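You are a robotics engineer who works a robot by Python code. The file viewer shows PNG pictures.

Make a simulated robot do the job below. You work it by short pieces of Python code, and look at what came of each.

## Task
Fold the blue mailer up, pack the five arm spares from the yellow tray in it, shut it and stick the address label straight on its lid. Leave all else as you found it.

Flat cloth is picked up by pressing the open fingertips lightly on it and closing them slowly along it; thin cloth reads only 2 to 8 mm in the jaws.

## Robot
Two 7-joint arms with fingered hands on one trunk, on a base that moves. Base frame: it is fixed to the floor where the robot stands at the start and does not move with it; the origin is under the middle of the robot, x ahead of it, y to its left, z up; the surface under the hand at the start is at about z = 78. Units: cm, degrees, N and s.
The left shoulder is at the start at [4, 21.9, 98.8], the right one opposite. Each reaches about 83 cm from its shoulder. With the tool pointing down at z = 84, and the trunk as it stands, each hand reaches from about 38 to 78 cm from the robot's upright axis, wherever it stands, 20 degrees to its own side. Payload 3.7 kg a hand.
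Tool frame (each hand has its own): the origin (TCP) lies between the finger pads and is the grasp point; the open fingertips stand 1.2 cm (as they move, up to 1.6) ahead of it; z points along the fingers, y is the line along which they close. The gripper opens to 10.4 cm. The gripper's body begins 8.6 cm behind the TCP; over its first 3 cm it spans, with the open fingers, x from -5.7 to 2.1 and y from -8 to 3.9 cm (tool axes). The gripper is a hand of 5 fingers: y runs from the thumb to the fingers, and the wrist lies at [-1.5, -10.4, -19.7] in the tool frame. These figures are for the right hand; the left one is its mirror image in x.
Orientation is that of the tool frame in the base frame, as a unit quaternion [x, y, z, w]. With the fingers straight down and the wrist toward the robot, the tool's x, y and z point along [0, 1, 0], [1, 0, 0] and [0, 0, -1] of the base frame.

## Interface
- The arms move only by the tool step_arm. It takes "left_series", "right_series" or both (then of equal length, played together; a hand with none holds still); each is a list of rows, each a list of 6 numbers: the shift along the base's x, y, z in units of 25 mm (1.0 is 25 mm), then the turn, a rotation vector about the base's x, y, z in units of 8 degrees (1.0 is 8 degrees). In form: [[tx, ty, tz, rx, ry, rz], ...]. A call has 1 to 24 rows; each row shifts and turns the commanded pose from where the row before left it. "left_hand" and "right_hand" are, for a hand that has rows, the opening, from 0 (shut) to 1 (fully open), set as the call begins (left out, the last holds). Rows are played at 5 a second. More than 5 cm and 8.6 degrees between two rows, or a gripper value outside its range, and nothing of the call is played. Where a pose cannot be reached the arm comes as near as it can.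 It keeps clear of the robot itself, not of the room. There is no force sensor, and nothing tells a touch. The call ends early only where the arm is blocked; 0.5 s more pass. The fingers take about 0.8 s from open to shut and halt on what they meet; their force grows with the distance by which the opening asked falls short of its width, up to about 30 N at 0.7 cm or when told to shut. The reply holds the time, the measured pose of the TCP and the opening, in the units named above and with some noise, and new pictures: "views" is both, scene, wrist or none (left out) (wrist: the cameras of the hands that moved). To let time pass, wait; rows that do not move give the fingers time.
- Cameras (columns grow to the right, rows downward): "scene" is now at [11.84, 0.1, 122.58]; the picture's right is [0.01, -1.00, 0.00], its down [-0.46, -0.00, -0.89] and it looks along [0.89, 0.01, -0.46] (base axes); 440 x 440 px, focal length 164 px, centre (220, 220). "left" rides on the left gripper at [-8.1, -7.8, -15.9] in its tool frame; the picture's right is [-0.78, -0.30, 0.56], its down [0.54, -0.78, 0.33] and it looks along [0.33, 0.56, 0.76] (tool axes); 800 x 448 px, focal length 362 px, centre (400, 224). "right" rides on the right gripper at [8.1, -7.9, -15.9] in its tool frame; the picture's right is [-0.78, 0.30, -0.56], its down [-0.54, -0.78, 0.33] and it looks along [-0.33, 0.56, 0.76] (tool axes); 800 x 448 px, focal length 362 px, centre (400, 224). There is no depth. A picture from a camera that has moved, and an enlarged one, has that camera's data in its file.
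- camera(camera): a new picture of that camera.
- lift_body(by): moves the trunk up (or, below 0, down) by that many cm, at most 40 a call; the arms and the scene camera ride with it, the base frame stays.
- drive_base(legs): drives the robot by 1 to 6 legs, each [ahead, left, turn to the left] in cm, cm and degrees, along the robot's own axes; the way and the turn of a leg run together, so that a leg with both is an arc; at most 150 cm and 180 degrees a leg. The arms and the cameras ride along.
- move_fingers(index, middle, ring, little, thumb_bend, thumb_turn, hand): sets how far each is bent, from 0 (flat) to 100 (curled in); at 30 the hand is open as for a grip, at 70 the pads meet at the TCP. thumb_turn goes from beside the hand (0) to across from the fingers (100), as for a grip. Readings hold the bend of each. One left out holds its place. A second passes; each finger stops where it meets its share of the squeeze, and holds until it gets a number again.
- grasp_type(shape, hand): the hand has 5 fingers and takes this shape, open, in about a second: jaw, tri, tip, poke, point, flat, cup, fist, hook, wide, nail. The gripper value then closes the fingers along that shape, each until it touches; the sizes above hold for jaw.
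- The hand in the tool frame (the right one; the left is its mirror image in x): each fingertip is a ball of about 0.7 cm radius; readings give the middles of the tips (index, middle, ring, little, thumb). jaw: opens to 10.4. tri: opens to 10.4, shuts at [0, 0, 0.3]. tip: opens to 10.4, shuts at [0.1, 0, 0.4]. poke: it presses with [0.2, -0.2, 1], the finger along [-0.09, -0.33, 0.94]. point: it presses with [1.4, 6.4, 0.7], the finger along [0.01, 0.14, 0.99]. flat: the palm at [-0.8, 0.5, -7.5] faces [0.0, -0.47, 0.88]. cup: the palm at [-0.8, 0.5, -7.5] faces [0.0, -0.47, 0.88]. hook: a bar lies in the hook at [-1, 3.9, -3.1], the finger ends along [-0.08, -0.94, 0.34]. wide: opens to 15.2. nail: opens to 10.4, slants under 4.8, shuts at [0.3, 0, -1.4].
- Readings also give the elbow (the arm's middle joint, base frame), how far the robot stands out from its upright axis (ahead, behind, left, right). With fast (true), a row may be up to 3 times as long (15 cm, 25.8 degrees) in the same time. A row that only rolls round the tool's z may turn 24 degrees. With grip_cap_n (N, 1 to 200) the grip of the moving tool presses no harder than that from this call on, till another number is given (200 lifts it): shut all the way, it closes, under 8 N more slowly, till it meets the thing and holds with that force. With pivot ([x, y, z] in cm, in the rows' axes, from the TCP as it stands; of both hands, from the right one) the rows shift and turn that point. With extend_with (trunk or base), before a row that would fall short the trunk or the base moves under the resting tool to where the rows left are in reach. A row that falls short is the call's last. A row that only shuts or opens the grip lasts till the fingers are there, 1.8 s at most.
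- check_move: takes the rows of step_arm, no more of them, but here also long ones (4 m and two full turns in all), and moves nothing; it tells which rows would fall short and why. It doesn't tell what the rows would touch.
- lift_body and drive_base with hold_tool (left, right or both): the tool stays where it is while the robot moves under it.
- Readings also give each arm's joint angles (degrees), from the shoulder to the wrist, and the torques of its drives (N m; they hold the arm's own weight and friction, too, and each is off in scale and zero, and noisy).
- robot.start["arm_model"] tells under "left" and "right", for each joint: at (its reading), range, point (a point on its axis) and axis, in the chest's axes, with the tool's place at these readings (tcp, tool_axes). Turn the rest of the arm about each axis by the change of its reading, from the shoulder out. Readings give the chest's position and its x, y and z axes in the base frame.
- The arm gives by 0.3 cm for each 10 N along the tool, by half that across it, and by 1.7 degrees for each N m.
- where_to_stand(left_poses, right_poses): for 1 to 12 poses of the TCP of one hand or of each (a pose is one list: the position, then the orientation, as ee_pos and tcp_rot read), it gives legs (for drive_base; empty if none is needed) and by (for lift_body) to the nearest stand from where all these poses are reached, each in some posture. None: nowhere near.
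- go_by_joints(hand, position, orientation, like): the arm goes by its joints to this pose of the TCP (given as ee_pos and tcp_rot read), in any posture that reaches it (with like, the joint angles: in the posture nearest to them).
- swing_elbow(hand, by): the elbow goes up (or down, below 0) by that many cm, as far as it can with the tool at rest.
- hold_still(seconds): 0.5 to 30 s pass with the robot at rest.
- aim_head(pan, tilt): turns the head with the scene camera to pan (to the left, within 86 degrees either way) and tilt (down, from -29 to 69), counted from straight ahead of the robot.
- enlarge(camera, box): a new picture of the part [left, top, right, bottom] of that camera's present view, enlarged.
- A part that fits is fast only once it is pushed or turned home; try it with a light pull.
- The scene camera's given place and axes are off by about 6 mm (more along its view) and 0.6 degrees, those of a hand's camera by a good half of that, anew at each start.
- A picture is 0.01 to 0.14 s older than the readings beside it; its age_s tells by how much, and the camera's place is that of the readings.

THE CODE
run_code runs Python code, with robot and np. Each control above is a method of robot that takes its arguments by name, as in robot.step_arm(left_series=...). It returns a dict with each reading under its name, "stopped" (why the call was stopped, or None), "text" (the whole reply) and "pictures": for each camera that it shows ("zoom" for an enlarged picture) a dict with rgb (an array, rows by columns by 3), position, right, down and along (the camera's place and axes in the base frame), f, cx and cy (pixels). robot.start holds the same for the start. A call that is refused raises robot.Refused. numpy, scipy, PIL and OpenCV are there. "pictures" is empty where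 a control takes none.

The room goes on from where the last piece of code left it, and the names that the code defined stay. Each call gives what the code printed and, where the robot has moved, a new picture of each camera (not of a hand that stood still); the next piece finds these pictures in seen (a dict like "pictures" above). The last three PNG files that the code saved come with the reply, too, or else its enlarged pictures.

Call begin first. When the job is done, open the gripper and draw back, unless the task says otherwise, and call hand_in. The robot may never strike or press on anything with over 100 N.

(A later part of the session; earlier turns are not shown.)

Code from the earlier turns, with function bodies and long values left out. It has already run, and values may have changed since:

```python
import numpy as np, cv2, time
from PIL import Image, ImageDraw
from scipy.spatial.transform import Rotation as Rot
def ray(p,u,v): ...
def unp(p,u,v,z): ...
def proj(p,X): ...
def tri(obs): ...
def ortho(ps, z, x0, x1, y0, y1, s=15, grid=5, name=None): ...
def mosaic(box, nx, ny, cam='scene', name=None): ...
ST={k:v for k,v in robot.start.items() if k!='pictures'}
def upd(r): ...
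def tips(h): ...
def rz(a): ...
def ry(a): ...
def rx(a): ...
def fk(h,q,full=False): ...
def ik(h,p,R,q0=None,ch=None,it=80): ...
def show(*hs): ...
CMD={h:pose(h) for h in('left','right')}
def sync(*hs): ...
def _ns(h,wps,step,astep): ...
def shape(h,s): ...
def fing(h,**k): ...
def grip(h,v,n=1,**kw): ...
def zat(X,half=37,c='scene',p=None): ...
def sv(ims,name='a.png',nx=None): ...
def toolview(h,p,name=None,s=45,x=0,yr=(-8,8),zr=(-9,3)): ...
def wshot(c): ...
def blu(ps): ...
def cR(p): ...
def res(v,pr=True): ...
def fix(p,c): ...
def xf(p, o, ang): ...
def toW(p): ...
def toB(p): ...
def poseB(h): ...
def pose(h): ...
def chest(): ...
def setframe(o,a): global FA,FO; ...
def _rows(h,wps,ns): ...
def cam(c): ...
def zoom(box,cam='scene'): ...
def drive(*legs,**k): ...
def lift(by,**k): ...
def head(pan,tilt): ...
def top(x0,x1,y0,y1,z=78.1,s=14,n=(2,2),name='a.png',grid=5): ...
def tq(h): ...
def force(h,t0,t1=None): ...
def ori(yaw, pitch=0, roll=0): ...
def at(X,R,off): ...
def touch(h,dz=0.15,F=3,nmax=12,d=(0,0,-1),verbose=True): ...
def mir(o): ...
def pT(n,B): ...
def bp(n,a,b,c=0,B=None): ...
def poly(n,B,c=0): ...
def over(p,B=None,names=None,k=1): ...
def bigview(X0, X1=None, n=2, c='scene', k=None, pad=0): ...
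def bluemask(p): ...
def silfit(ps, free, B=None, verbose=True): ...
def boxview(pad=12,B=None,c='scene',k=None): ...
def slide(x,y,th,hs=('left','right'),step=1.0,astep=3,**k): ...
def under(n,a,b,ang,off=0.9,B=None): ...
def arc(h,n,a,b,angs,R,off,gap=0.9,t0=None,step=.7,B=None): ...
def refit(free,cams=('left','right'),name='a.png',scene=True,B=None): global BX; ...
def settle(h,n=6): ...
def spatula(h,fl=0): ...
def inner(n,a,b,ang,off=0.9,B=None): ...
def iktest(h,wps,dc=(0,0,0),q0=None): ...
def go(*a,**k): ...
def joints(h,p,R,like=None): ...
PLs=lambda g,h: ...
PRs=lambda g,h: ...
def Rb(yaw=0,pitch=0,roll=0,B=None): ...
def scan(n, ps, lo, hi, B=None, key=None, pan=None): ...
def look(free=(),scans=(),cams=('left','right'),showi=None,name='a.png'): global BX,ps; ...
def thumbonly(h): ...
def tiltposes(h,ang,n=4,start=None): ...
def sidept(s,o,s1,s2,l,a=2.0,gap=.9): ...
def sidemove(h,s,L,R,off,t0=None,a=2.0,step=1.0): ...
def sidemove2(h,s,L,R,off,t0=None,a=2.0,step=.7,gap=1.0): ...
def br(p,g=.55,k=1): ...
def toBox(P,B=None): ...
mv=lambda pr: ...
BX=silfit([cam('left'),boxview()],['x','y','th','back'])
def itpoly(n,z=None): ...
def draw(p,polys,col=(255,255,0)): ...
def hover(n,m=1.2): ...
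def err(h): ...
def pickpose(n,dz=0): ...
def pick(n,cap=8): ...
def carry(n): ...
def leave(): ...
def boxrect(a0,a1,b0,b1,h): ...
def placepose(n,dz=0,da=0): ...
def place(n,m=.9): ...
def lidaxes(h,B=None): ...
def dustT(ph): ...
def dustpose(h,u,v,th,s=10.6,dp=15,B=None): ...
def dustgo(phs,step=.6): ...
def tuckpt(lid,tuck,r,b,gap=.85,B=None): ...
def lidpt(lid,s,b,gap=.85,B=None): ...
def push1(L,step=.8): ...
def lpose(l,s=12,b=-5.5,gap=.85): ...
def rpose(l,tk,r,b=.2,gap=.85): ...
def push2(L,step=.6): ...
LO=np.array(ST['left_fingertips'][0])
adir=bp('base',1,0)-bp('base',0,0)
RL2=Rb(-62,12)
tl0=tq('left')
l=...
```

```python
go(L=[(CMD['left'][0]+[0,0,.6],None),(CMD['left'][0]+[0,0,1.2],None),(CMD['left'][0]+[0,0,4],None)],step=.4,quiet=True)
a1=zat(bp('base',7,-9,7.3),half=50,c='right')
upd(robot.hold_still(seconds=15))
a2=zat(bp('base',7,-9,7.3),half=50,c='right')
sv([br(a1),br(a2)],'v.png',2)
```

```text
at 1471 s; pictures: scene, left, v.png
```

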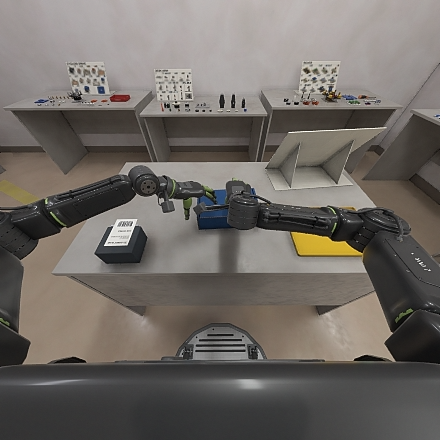

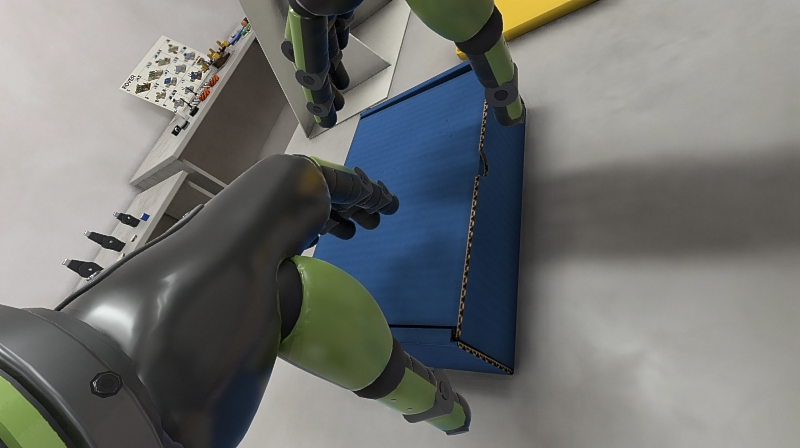

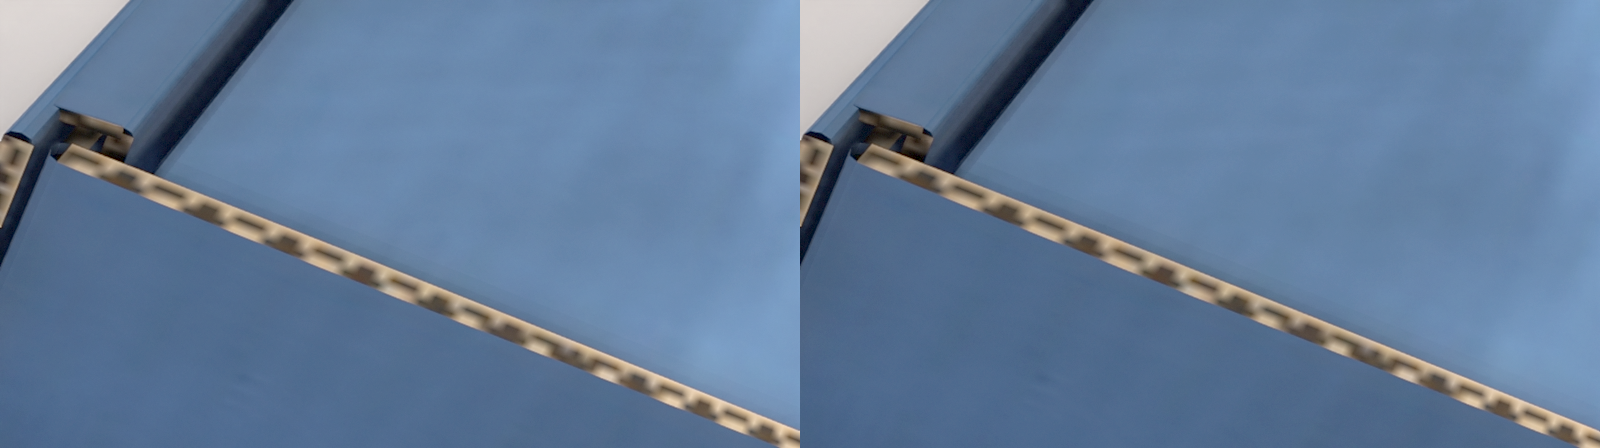

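```python
go(R=[((17,-12,97),Rb(15,15)),((12,-24,98),ori(45,10))],L=[((20,10,96),Rb(-60,10)),((14,12,102),ori(-45,10))],step=2.5,astep=6)
BX.update(lid=91.5,tuck=90,dustP=90,dustM=90)
look(free=('x','y','th'),name='c.png',showi=[0,1])
head(35,48)
pd=bigview([[2,26,78],[20,26,88],[20,43,88],[2,43,78]],pad=4,k=6)
Image.fromarray(pd['rgb']).resize((pd['rgb'].shape[1]*2,pd['rgb'].shape[0]*2),Image.BICUBIC).save('s2.png')
```

```text
left at [ 13.7   11.82 102.31] err [-0.3  -0.18  0.31] aerr [ 0.2 -0.5  0. ] w 10.13
right at [ 11.64 -23.97  97.92] err [-0.36  0.03 -0.08] aerr [-0.   0.3 -0.2] w 9.43
{'x': 26.49, 'y': -3.27, 'th': -176.4}
at 1484 s; pictures: scene, right, left, c.png, s2.png
```

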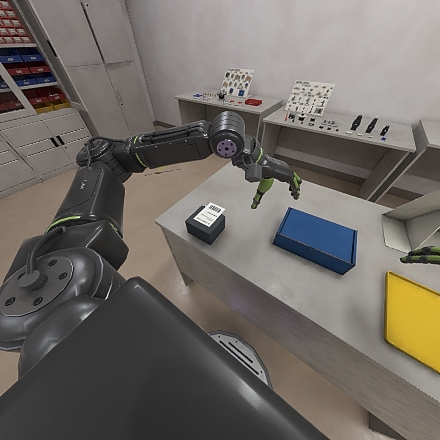

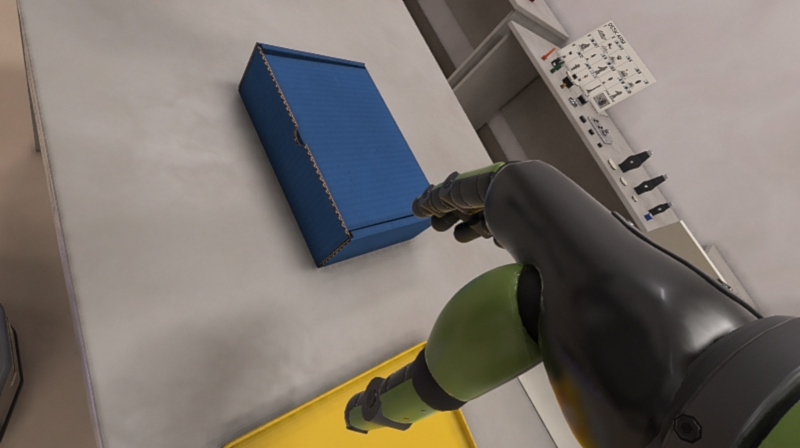

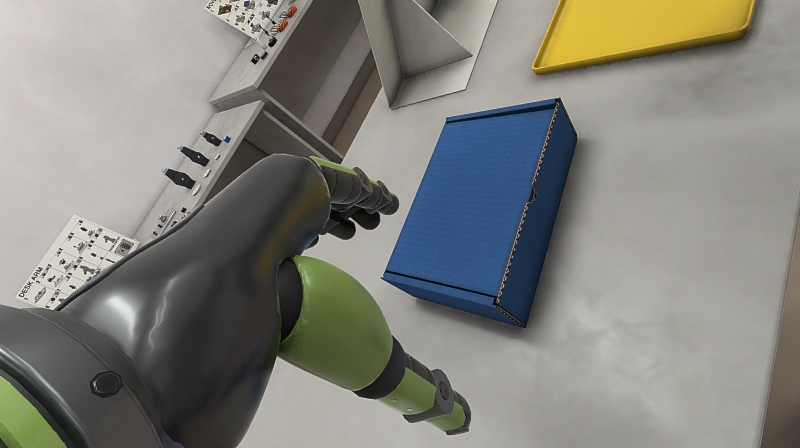

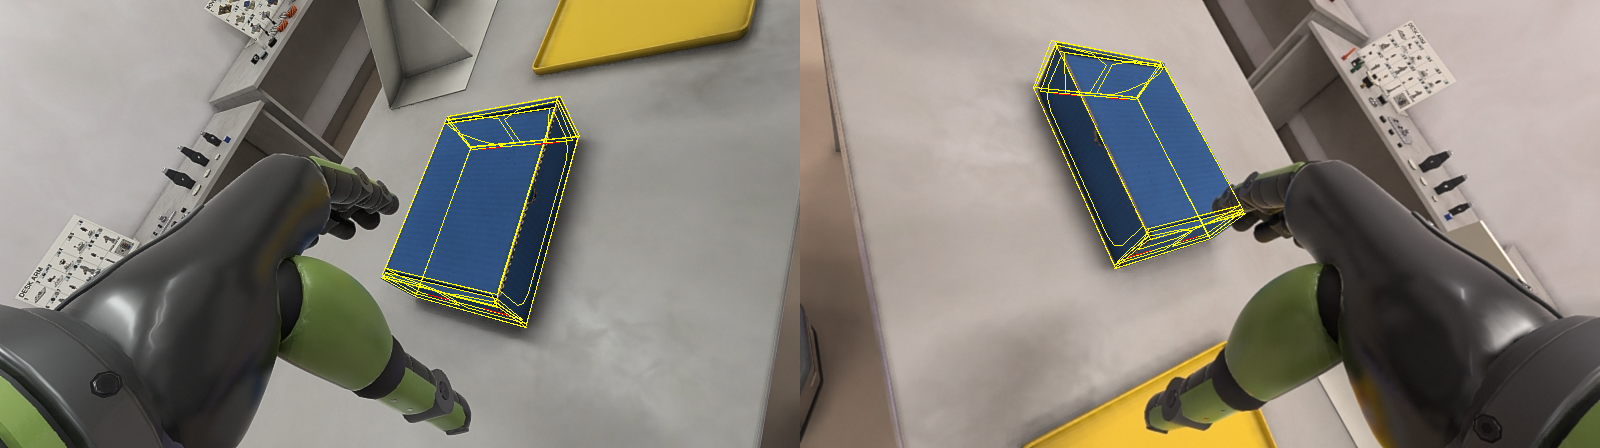

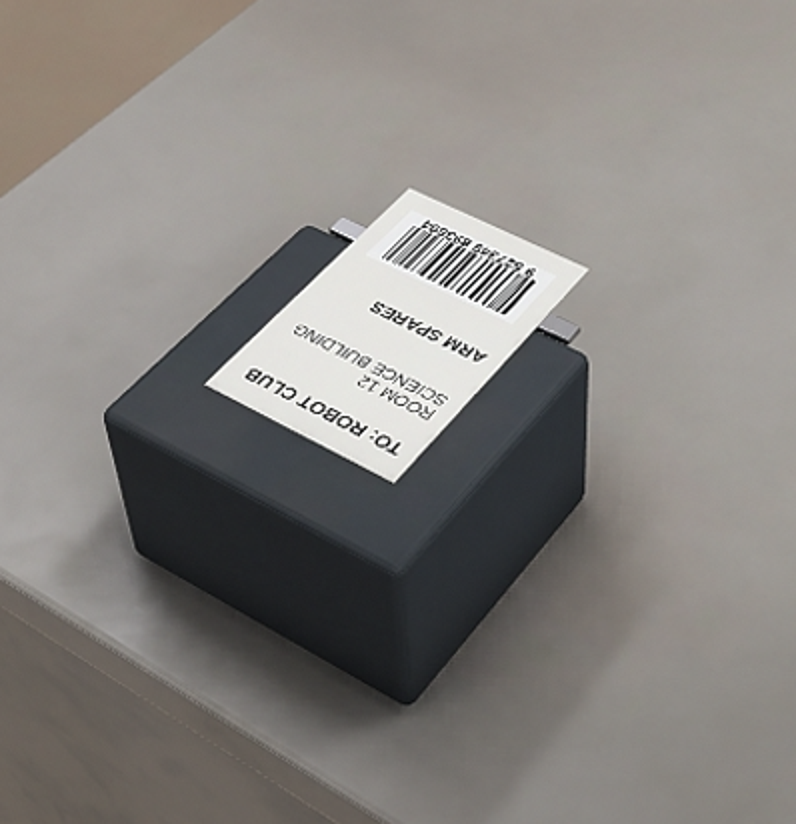

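```python
W=[((16,22,100),ori(0,15)),((19,24,93),ori(35,30))]
iktest('left',W)
go(L=W,step=2.5,astep=6)
pl1=bigview([[2,26,78],[20,26,88],[20,43,88],[2,43,78]],pad=4,c='left',k=2.2)
sv([pl1],'v.png',1);print(pl1['position'])
```

```text
e 0.00 [ 91  62 -77 127  51 -78  66] elb [-13.  49. 111.] wr [  1.  24. 116.]
  e 0.02 [  80   44  -89  121   16 -110  100] elb [ -6.  42. 106.] wr [  3.  14. 105.]
left at [18.86 23.92 93.07] err [-0.14 -0.08  0.07] aerr [ 0.8  0.1 -0.1] w 10.13
[ 11.48   8.79 102.77]
at 1491 s; pictures: scene, left, v.png
```

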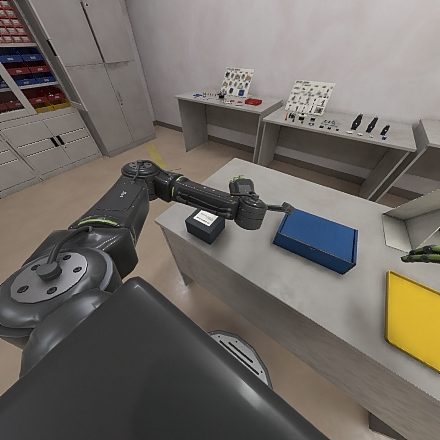

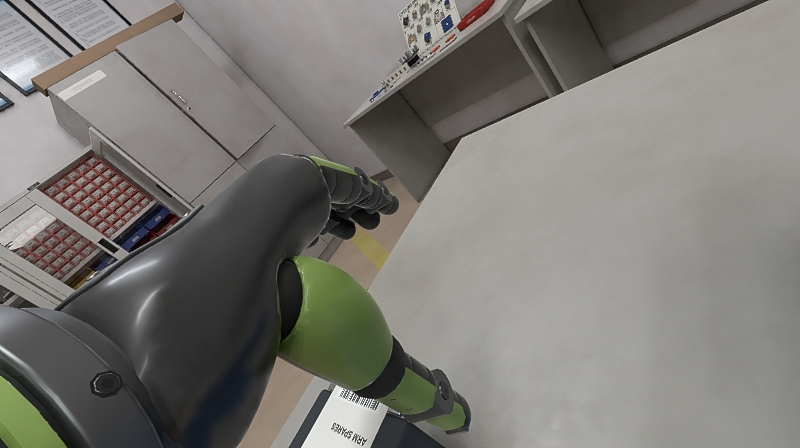

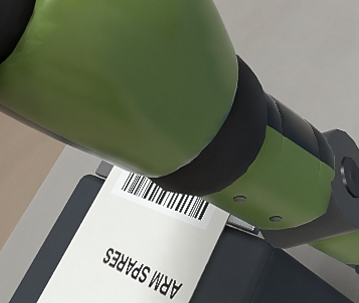

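```python
WL=[((19,30,99),ori(10,20)),((21,44,93),ori(-45,25))];WR=[((10,-5,98),ori(50,20)),((18,19,90),ori(45,38))]
iktest('left',WL);iktest('right',WR)
go(L=WL,step=2.5,astep=6);go(R=WR,step=2.5,astep=6)
P=[[2,26,78],[20,26,88],[20,43,88],[2,43,78],[2,26,86],[20,43,78]]
pl1=bigview(P,pad=4,c='left');pr1=bigview(P,pad=4,c='right')
sv([pl1],'l.png',1);sv([pr1],'r.png',1);print(pl1['position'],pr1['position'])
```

```text
e 0.00 [ 90  69 -82 122  42 -72  69] elb [-16.  51. 110.] wr [  2.  29. 114.]
  e 0.00 [ 78  74 -81  67 146 -56 -74] elb [-19.  52. 108.] wr [  9.  58. 106.]
  e 0.00 [ 81  52 -73 128  64 -50  33] elb [ -9. -46. 107.] wr [  0. -19. 113.]
  e 0.02 [ 61   9 -77  96   6 -44  57] elb [ -2. -25.  95.] wr [ 5.  4. 99.]
left at [20.9  43.91 93.01] err [-0.1  -0.09  0.01] aerr [ 0.1 -0.4  0.1] w 10.13
right at [17.6  19.39 89.77] err [-0.4   0.39 -0.23] aerr [-0.4  0.2  0.1] w 9.43
[  5.34  47.93 104.03] [ 0.31 14.09 97.35]
at 1507 s; pictures: scene, right, left, l.png, r.png
```

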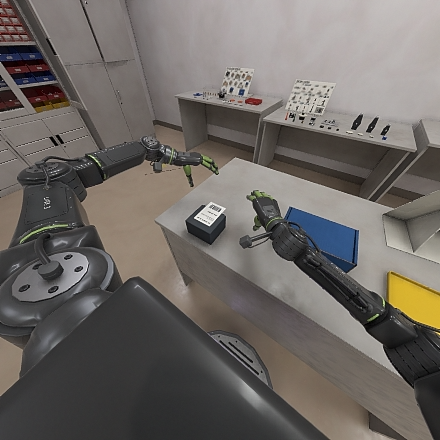

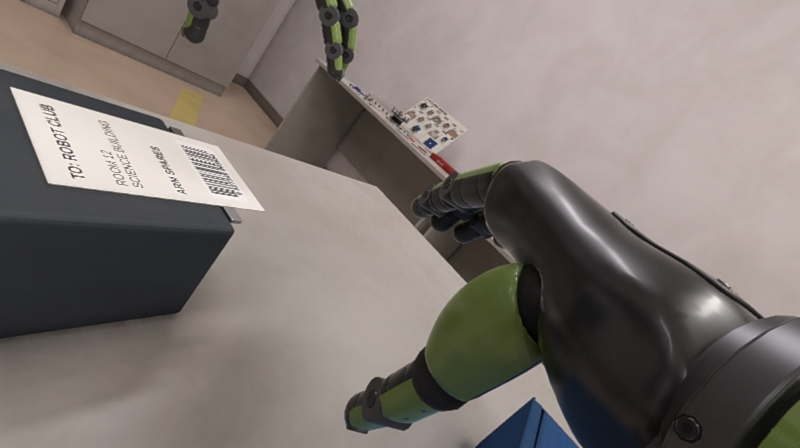

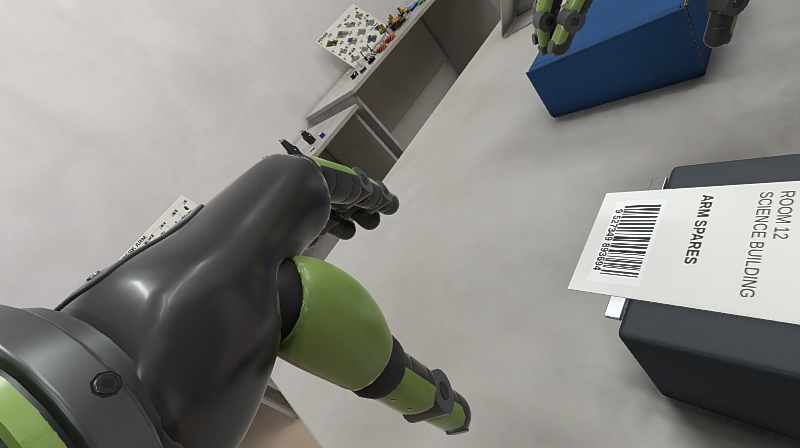

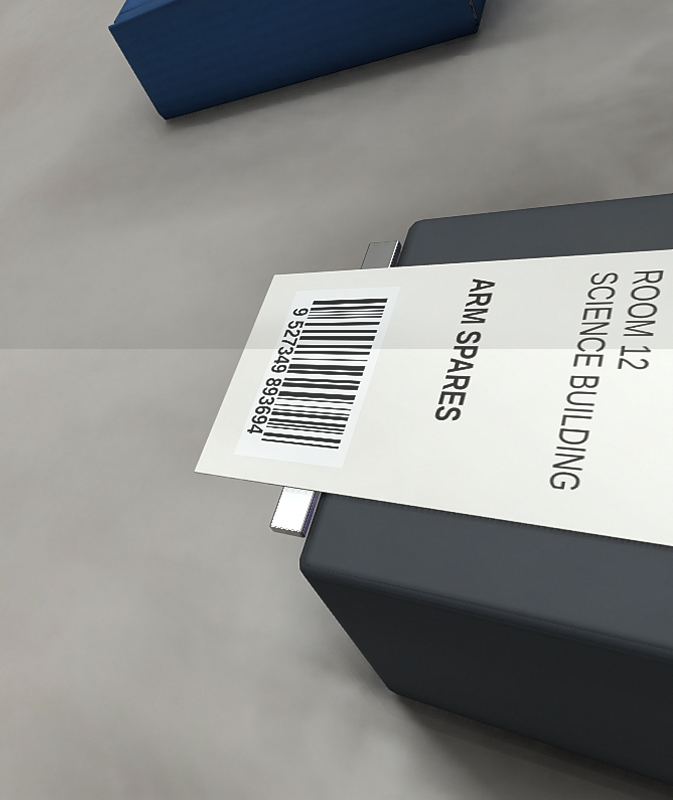

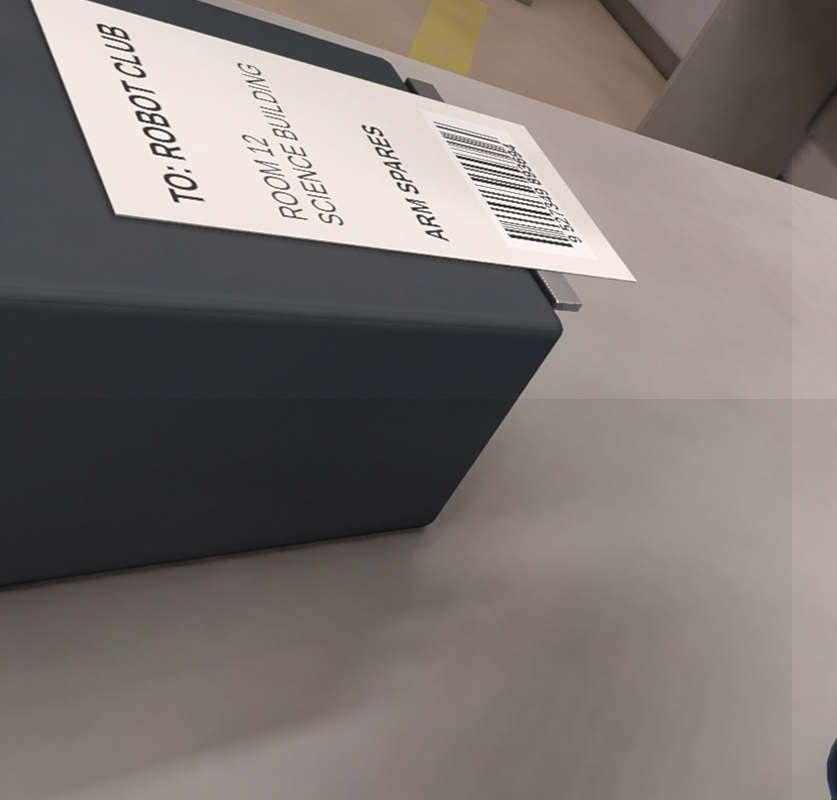

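```python
pr0=cam('right')
obs={'far-right':[(pl1,274,274),(pr1,636,281),(pd,589/2,268/2)],'far-left':[(pl1,194,472),(pr1,526,126),(pd,411/2,187/2)],
'near-right':[(pr1,114,214),(pd,395/2,484/2)],'near-left':[(pr0,10,87),(pd,205/2,385/2)],
'bar right far':[(pl1,369,243),(pr1,581,304)],'bar right near':[(pl1,398,240),(pr1,555,302)],'bar left far':[(pl1,270,525),(pr1,434,85)],
'disp top far-right':[(pl1,412,222),(pr1,562,322)],'disp top far-left':[(pl1,300,566),(pr1,393,62)]}
LC={}
for n,o in obs.items():
    X,e=tri(o);LC[n]=X;print(n,X.round(2),e)
a,b,c,d=[LC[k] for k in('far-right','far-left','near-left','near-right')]
print('W',np.linalg.norm(a-b),np.linalg.norm(c-d),'L',np.linalg.norm(a-d),np.linalg.norm(b-c),'dir',np.degrees(np.arctan2(*(a+b-c-d)[1::-1])))
```

```text
far-right [17.61 30.64 85.49] [0.05, 0.08, 0.07]
far-left [17.54 38.23 85.43] [0.05, 0.06, 0.05]
near-right [ 6.29 30.45 85.35] [0.02, 0.02]
near-left [ 6.16 38.13 85.32] [0.03, 0.03]
bar right far [15.23 29.38 85.35] [0.04, 0.04]
bar right near [14.47 29.35 85.35] [0.05, 0.05]
bar left far [15.07 39.29 85.32] [0.03, 0.03]
disp top far-right [14.3  28.61 85.33] [0.04, 0.04]
disp top far-left [14.16 40.14 85.22] [0.08, 0.08]
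W 7.590837858743782 7.674765203791689 L 11.32852963897266 11.385133022629237 dir 0.7122501325389046
at 1509 s; pictures: none, as the robot has not moved
```

```python
go(R=((17,15,90),ori(45,38)),step=2,quiet=True)
shape('left','tip');grip('left',9.2/10.4,3);settle('left');print(ST['left_fingertips'])
ft=np.array(ST['left_fingertips']);MID=(ft[0]+ft[4])/2;print(MID)
RLb=ori(-90+.7,0)
GP=np.array([16.5,34.42,85.42])
W=[at(GP+[2,4,9],ori(-70,10),MID),at(GP+[0,0,3],RLb,MID)]
iktest('left',W+[at(GP,RLb,MID)])
go(L=W,step=2,astep=5);print(tips('left')[[0,4]])
sv([zat(GP,half=110,c='left'),zat(GP,half=80,c='right')],'v.png',2)
```

```text
left tip [30.0, 92.0, 93.0, 93.0, 30.0, 97.0] [[-0.12, 5.81, 0.24], [0.93, -0.35, -4.5], [2.51, -0.66, -5.2], [3.61, -0.84, -5.71], [-0.04, -5.96, 0.21]]
left w 8.98 [34.0, 93.0, 95.0, 96.0, 35.0, 98.0] [[-0.11, 5.31, 0.32], [0.88, -0.38, -4.73], [2.54, -0.7, -5.49], [3.6, -0.81, -6.15], [0.0, -5.44, 0.31]]
[[-0.11, 5.31, 0.32], [0.88, -0.38, -4.73], [2.54, -0.7, -5.49], [3.6, -0.81, -6.15], [0.0, -5.44, 0.31]]
[-0.06 -0.07  0.32]
  e 0.01 [ 89  64 -84  63 132 -79 -73] elb [-14.  49. 110.] wr [ 15.  52. 112.]
  e 0.02 [ 87  58 -88  68 125 -83 -82] elb [-11.  48. 109.] wr [ 18.  45. 108.]
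  e 0.00 [ 84  58 -88  67 125 -80 -85] elb [-11.  48. 108.] wr [ 18.  45. 105.]
left at [16.46 34.22 89.1 ] err [-0.09 -0.13  0.36] aerr [-0.2 -0.2 -0.1] w 8.98
[[16.41 28.91 88.8 ]
 [16.41 39.66 88.77]]
at 1522 s; pictures: scene, right, left, v.png
```

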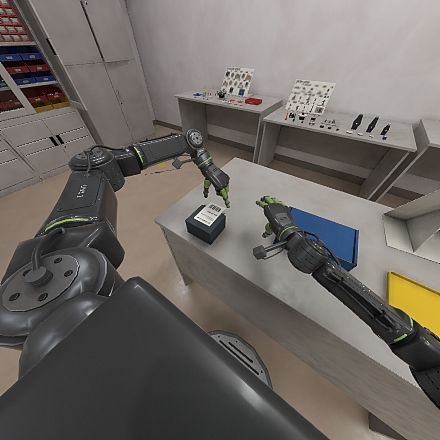

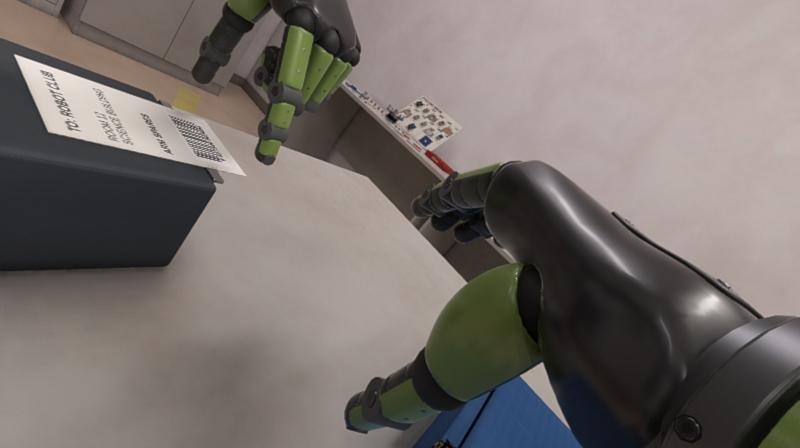

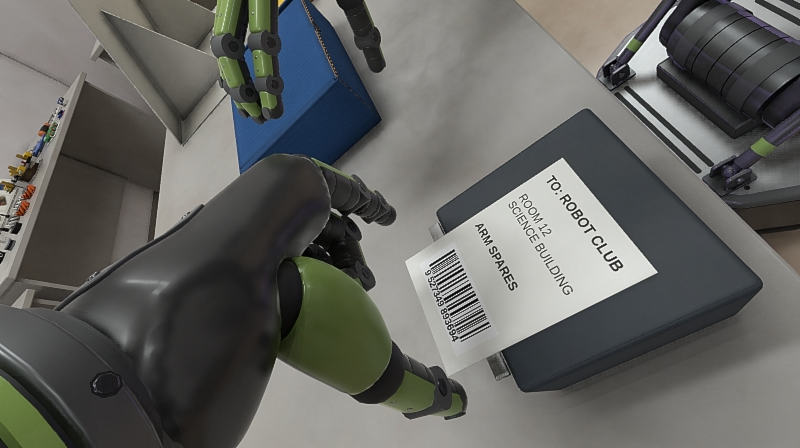

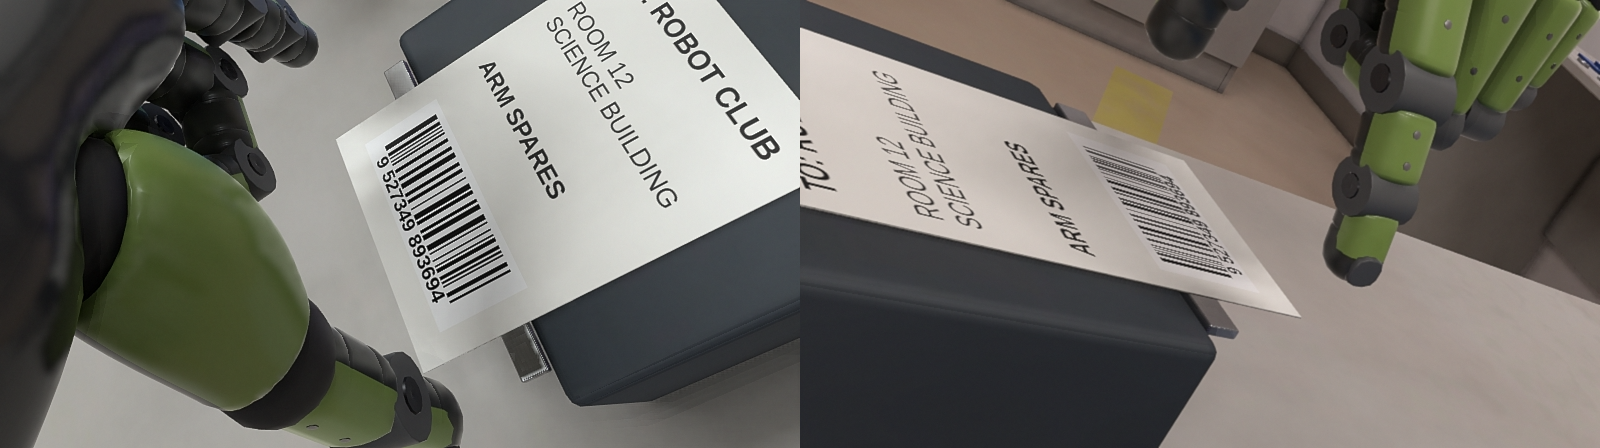

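```python
def midtip(): return np.mean([tips('left')[[0,4]].mean(0)]+[(go(L=CMD['left'],quiet=True),tips('left')[[0,4]].mean(0))[1] for _ in range(2)],0)
go(L=(CMD['left'][0]+[0,0,-2.6],None),step=1,quiet=True)
d=GP-midtip();print(d)
go(L=(CMD['left'][0]+d,None),step=.5,quiet=True);print(midtip()-GP,tips('left')[[0,4]])
pl=zat(GP,half=110,c='left');pr=zat(GP,half=60,c='right')
LP=[LC[k] for k in('far-right','far-left','near-left','near-right')]
sv([draw(pl,[LP],(255,0,0)),draw(pr,[LP],(255,0,0))],'v.png',2)
```

```text
[ 0.2   0.06 -0.43]
[0.08 0.03 0.23] [[16.58 29.08 85.67]
 [16.56 39.83 85.64]]
at 1531 s; pictures: scene, left, v.png
```

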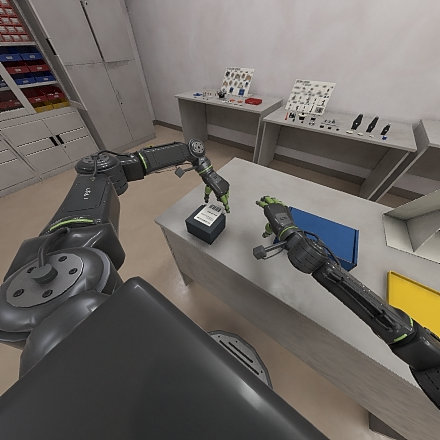

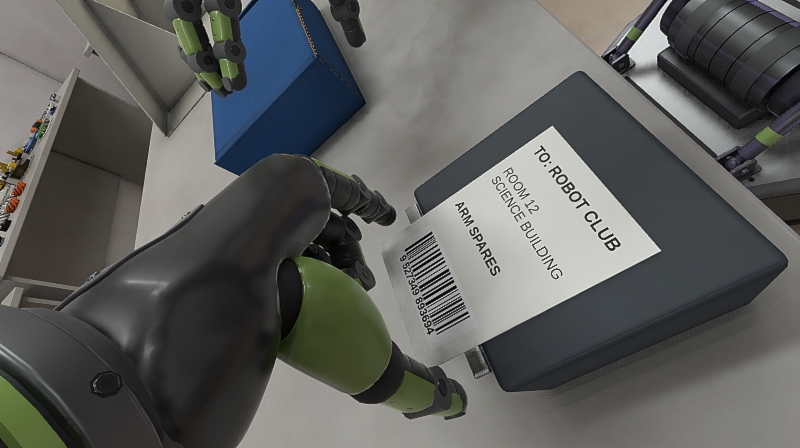

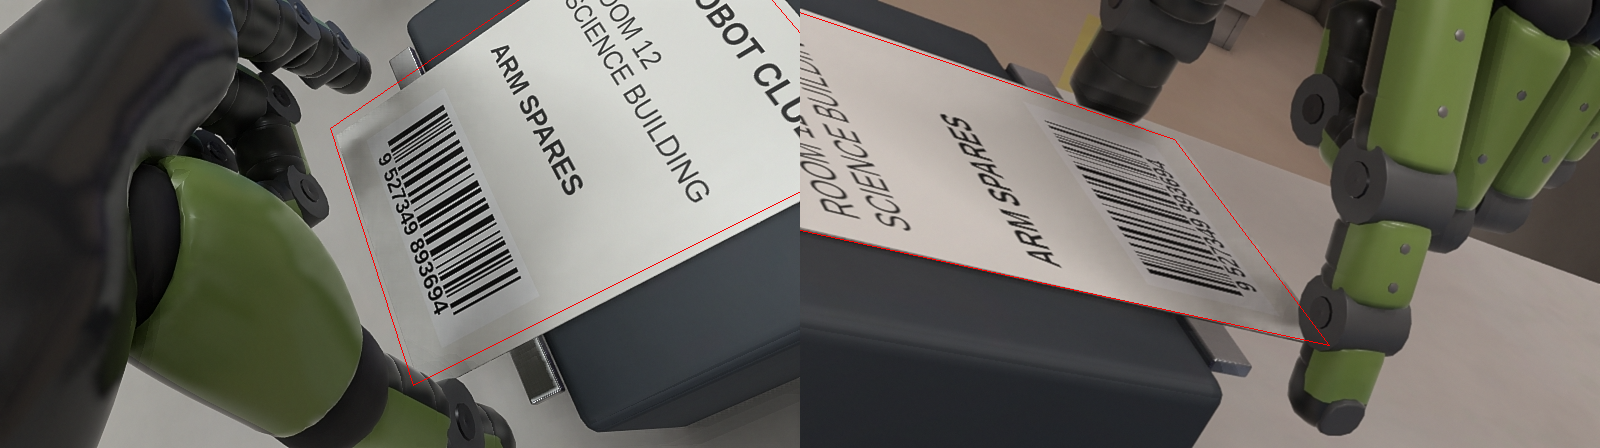

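```python
go(L=(CMD['left'][0]+[-.2,0,-.3],None),step=.3,quiet=True);print(midtip()-GP)
grip('left',8.2/10.4,3)
grip('left',7.0/10.4,4,grip_cap_n=3);upd(robot.hold_still(seconds=1));print(ST['left_grip_width'],tips('left')[[0,4]])
pl=zat(GP+[-3,0,0],half=150,c='left');pr=zat(GP+[-2,0,0],half=70,c='right')
sv([draw(pl,[LP],(255,0,0)),draw(pr,[LP],(255,0,0))],'v.png',2)
```

```text
[-0.03 -0.03 -0.23]
left w 8.13 [41.0, 98.0, 100.0, 100.0, 39.0, 100.0] [[-0.03, 4.32, 0.51], [0.83, -0.32, -5.54], [2.45, -0.65, -6.2], [3.66, -0.6, -6.8], [-0.02, -4.48, 0.42]]
left w 7.19 [41.0, 96.0, 98.0, 99.0, 44.0, 100.0] [[0.03, 4.41, 0.38], [0.99, -0.34, -5.29], [2.52, -0.65, -5.96], [3.56, -0.65, -6.59], [0.01, -4.19, 0.29]]
7.19 [[16.62 29.91 85.16]
 [16.49 38.51 85.21]]
at 1542 s; pictures: scene, left, v.png
```

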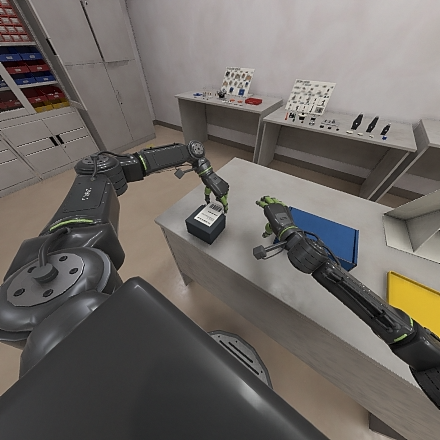

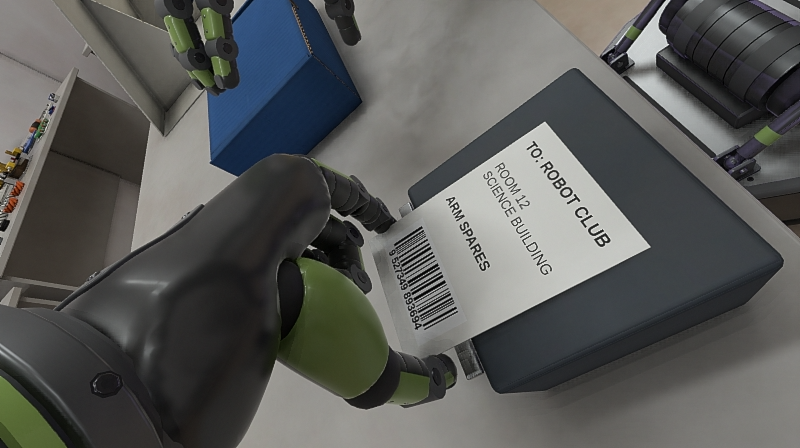

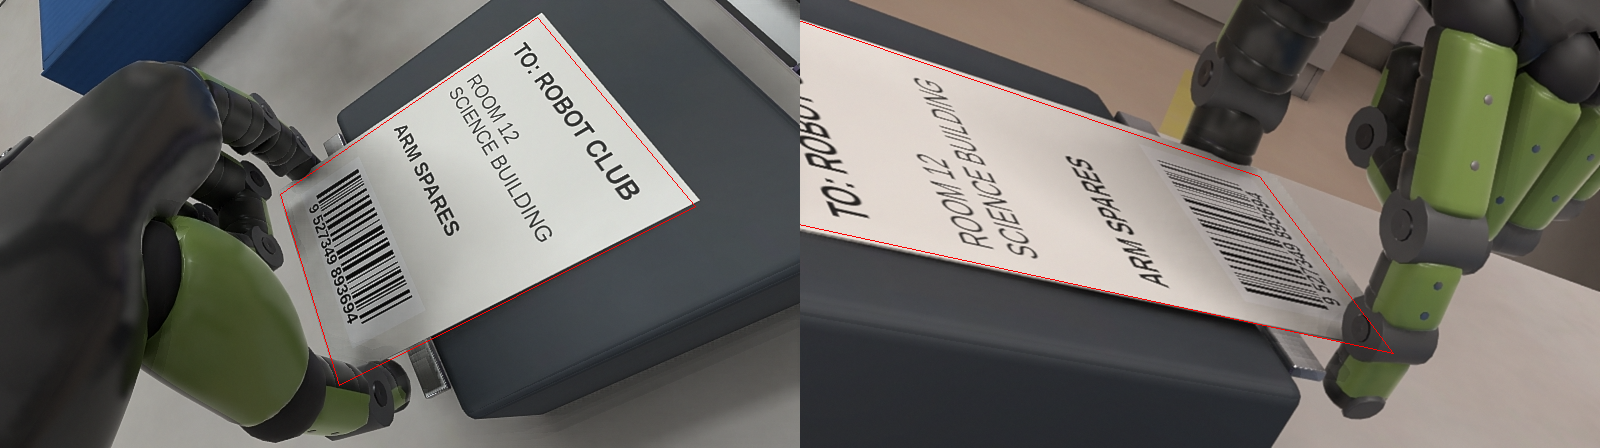

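```python
tl0=tq('left')
go(L=(CMD['left'][0]+[0,0,.7],None),step=.25,quiet=True);print(ST['left_grip_width'],force('left',tl0),tips('left')[[0,4]])
pl=zat(GP+[-3,0,0],half=150,c='left');pr=zat(GP+[-4,0,0],half=90,c='right')
sv([draw(pl,[LP],(255,0,0)),draw(pr,[LP],(255,0,0))],'v.png',2)
```

```text
7.19 [ 0.41 -0.2  -0.47] [[16.54 29.89 85.85]
 [16.42 38.49 85.9 ]]
at 1547 s; pictures: scene, left, v.png
```

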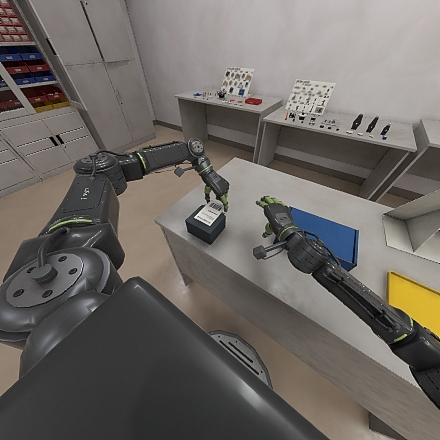

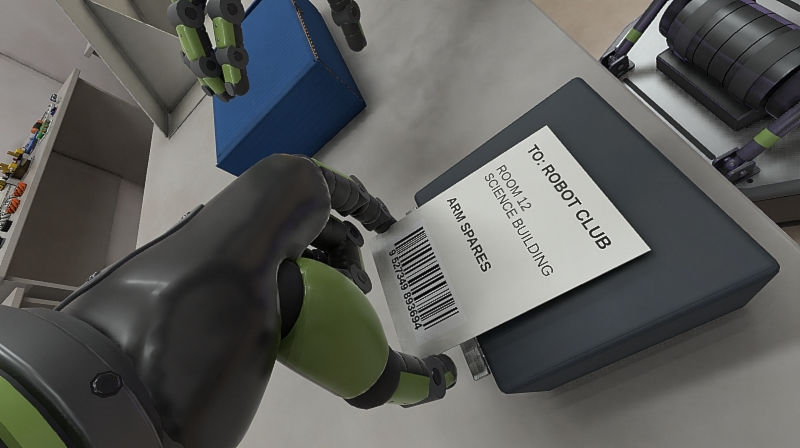

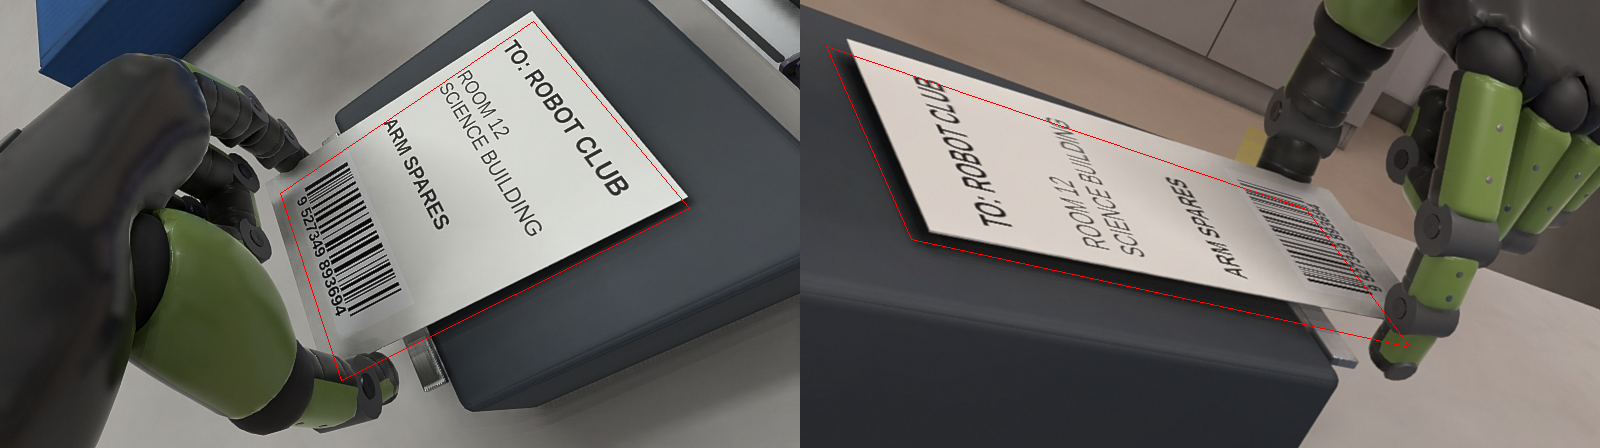

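```python
go(L=(CMD['left'][0]+[0,0,1.5],None),step=.5,quiet=True)
from scipy.optimize import least_squares
LW,LL=7.62,11.38
def labelfit(obs,x0):
    # obs: list of (pic, corner index, u, v); corners: 0 held-right,1 held-left,2 free-left,3 free-right (as on the dispenser)
    Cn=np.array([[LL/2,-LW/2,0],[LL/2,LW/2,0],[-LL/2,LW/2,0],[-LL/2,-LW/2,0]])
    f=lambda x:Cn@Rot.from_euler('ZYX',x[3:],degrees=True).as_matrix().T+x[:3]
    r=least_squares(lambda x:np.concatenate([(proj(p,f(x)[i])-[u,v])/p['f']*400 for p,i,u,v in obs]),x0)
    return r.x,f(r.x),np.abs(r.fun).max()
X=tips('left')[[0,4]].mean(0)+[-4.5,0,0]
p1=zat(X,half=140,c='left');upd(robot.hold_still(seconds=6));p2=zat(X,half=140,c='left');pr=zat(X,half=90,c='right')
print(ST['left_grip_width'])
sv([p1,p2,pr],'v.png',2)
```

```text
7.15
at 1560 s; pictures: scene, left, v.png
```

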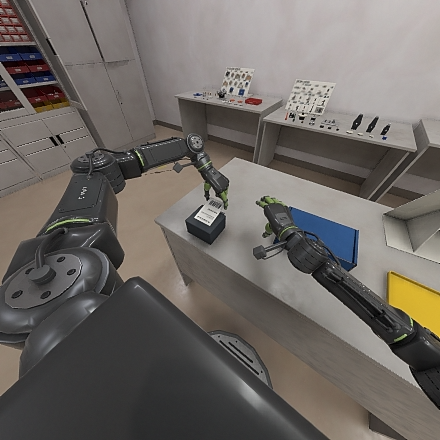

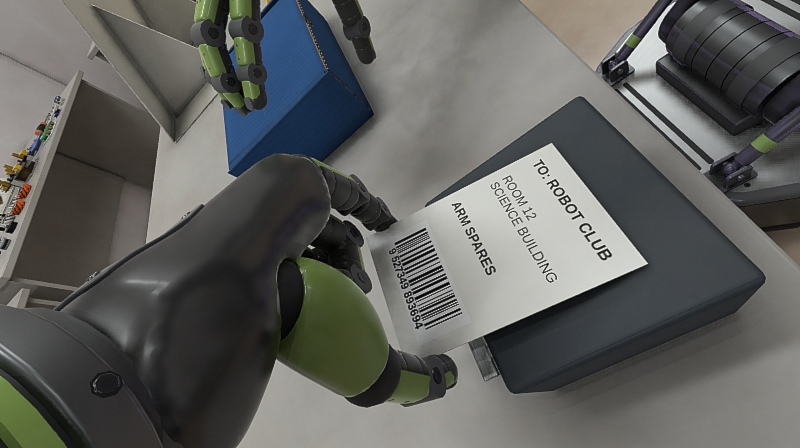

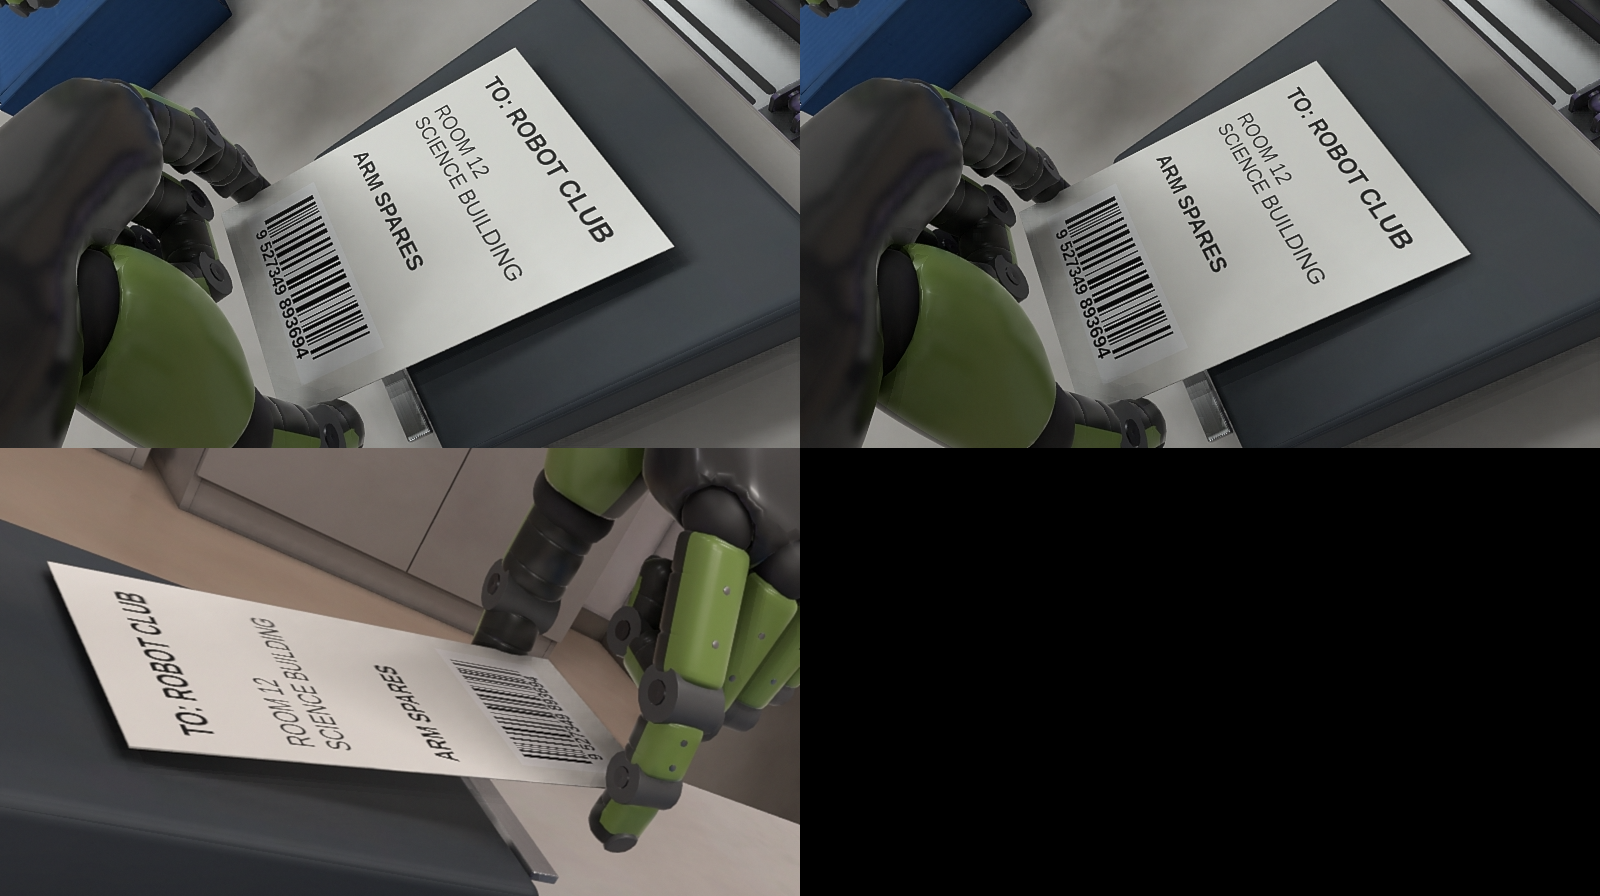

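```python
obs=[(p2,3,516,61),(p2,2,670,254),(p2,0,220,210),(pr,2,47,114),(pr,3,129,300),(pr,1,548,211)]
x,Cs,e=labelfit(obs,[12,34.4,86.5,0,-10,0]);print(x.round(2),Cs.round(2),e)
x1,Cs1,e1=labelfit(obs[:3],x);print('left only',x1.round(2),e1)
p,R=pose('left');print('hand yaw',np.degrees(np.arctan2(R[1,1],R[0,1])),'tips',tips('left')[[0,4]])
print('in tool',((Cs-p)@R).round(2))
print(BX)
```

```text
[ 11.83  34.22  86.87   0.22 -12.93  -0.22] [[17.39 30.43 88.16]
 [17.36 38.05 88.13]
 [ 6.27 38.01 85.58]
 [ 6.3  30.39 85.61]] 6.080080495196923
left only [ 11.55  34.29  86.69   1.87 -15.34  -4.3 ] 0.23678493028869738
hand yaw -89.30098100881206 tips [[16.31 29.99 87.33]
 [16.21 38.57 87.39]]
in tool [[ 1.15  3.9  -0.4 ]
 [ 1.22 -3.72 -0.4 ]
 [-9.89 -3.82  2.08]
 [-9.96  3.8   2.08]]
{'x': 26.49, 'y': -3.27, 'th': -176.4, 'z': 78.15, 'tuck': 90, 'front': 91.5, 'back': 89.8, 'lid': 91.5, 'feP': 90, 'beP': 90, 'outP': 90, 'strP': 90, 'innP': 90, 'feM': 90, 'beM': 90, 'outM': 90, 'strM': 90, 'innM': 90, 'dustP': 90, 'dustM': 90}
at 1560 s; pictures: none, as the robot has not moved
```

```python
go(R=[((14,0,97),ori(50,25)),((24,-19,92),ori(75,25))],step=2.5,astep=6,quiet=True);head(0,50)
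look(free=('x','y','th'),cams=('right',),name='c.png')
ft=np.array(ST['left_fingertips']);MID=(ft[0]+ft[4])/2+[0,0,-.5]     # where the label crosses the grip line
g0=pose('left')[0]+pose('left')[1]@MID
ZL=bp('lid',-23,0,-.15)[2];print('lid top z',ZL)
yawT=BX['th']+180+.3
def gpt(dz,db=0,da=0):
    p=bp('base',-.15+da,-4.55+db);p[2]=ZL+dz;return p
W=[at(g0+[0,0,3],ori(-89.3,0,-8),MID),at(g0+[1,-2,7],ori(-85,0,-18),MID),at((g0+gpt(0))/2+[0,0,8],ori(-40,0,-20),MID),at(gpt(7.5),ori(yawT,0,-20),MID),at(gpt(5.5),ori(yawT,0,-20),MID)]
iktest('left',W+[at(gpt(1.2),ori(yawT,0,-15),MID),at(gpt(1.2),ori(yawT,0,-35),MID)])
go(L=W,check=True)
```

```text
{'x': 26.54, 'y': -3.32, 'th': -176.48}
lid top z 85.42295571543258
  e 0.02 [ 90  53 -91  59 128 -92 -80] elb [ -9.  46. 110.] wr [ 20.  45. 110.]
  e 0.02 [  94   44  -91   46  131 -102  -71] elb [ -5.  42. 112.] wr [ 24.  43. 113.]
  e 0.02 [ 98  49 -98  81 121 -55 -10] elb [ -7.  44. 113.] wr [ 19.  31. 112.]
  e 0.01 [ 111   20 -119   88   75  -42   91] elb [ -1.  31. 120.] wr [ 15.   9. 111.]
  e 0.00 [ 109   20 -120   88   71  -40   93] elb [ -1.  31. 119.] wr [ 15.   9. 109.]
  e 0.00 [ 106   16 -123   85   67  -42   95] elb [  0.  29. 117.] wr [ 15.   7. 105.]
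  e 0.00 [  99   27 -119   89   54  -26  108] elb [ -1.  35. 114.] wr [ 15.  13. 102.]
every row is in reach
left fingertips at the last pose, as now bent (base frame): [[69.1, -13.6, 90.7], [64.4, -10.9, 95.3], [64.2, -9.1, 95.5], [64.1, -7.9, 95.7], [60.6, -13.4, 90.7]]
at 1572 s; pictures: scene, right, left, c.png
```

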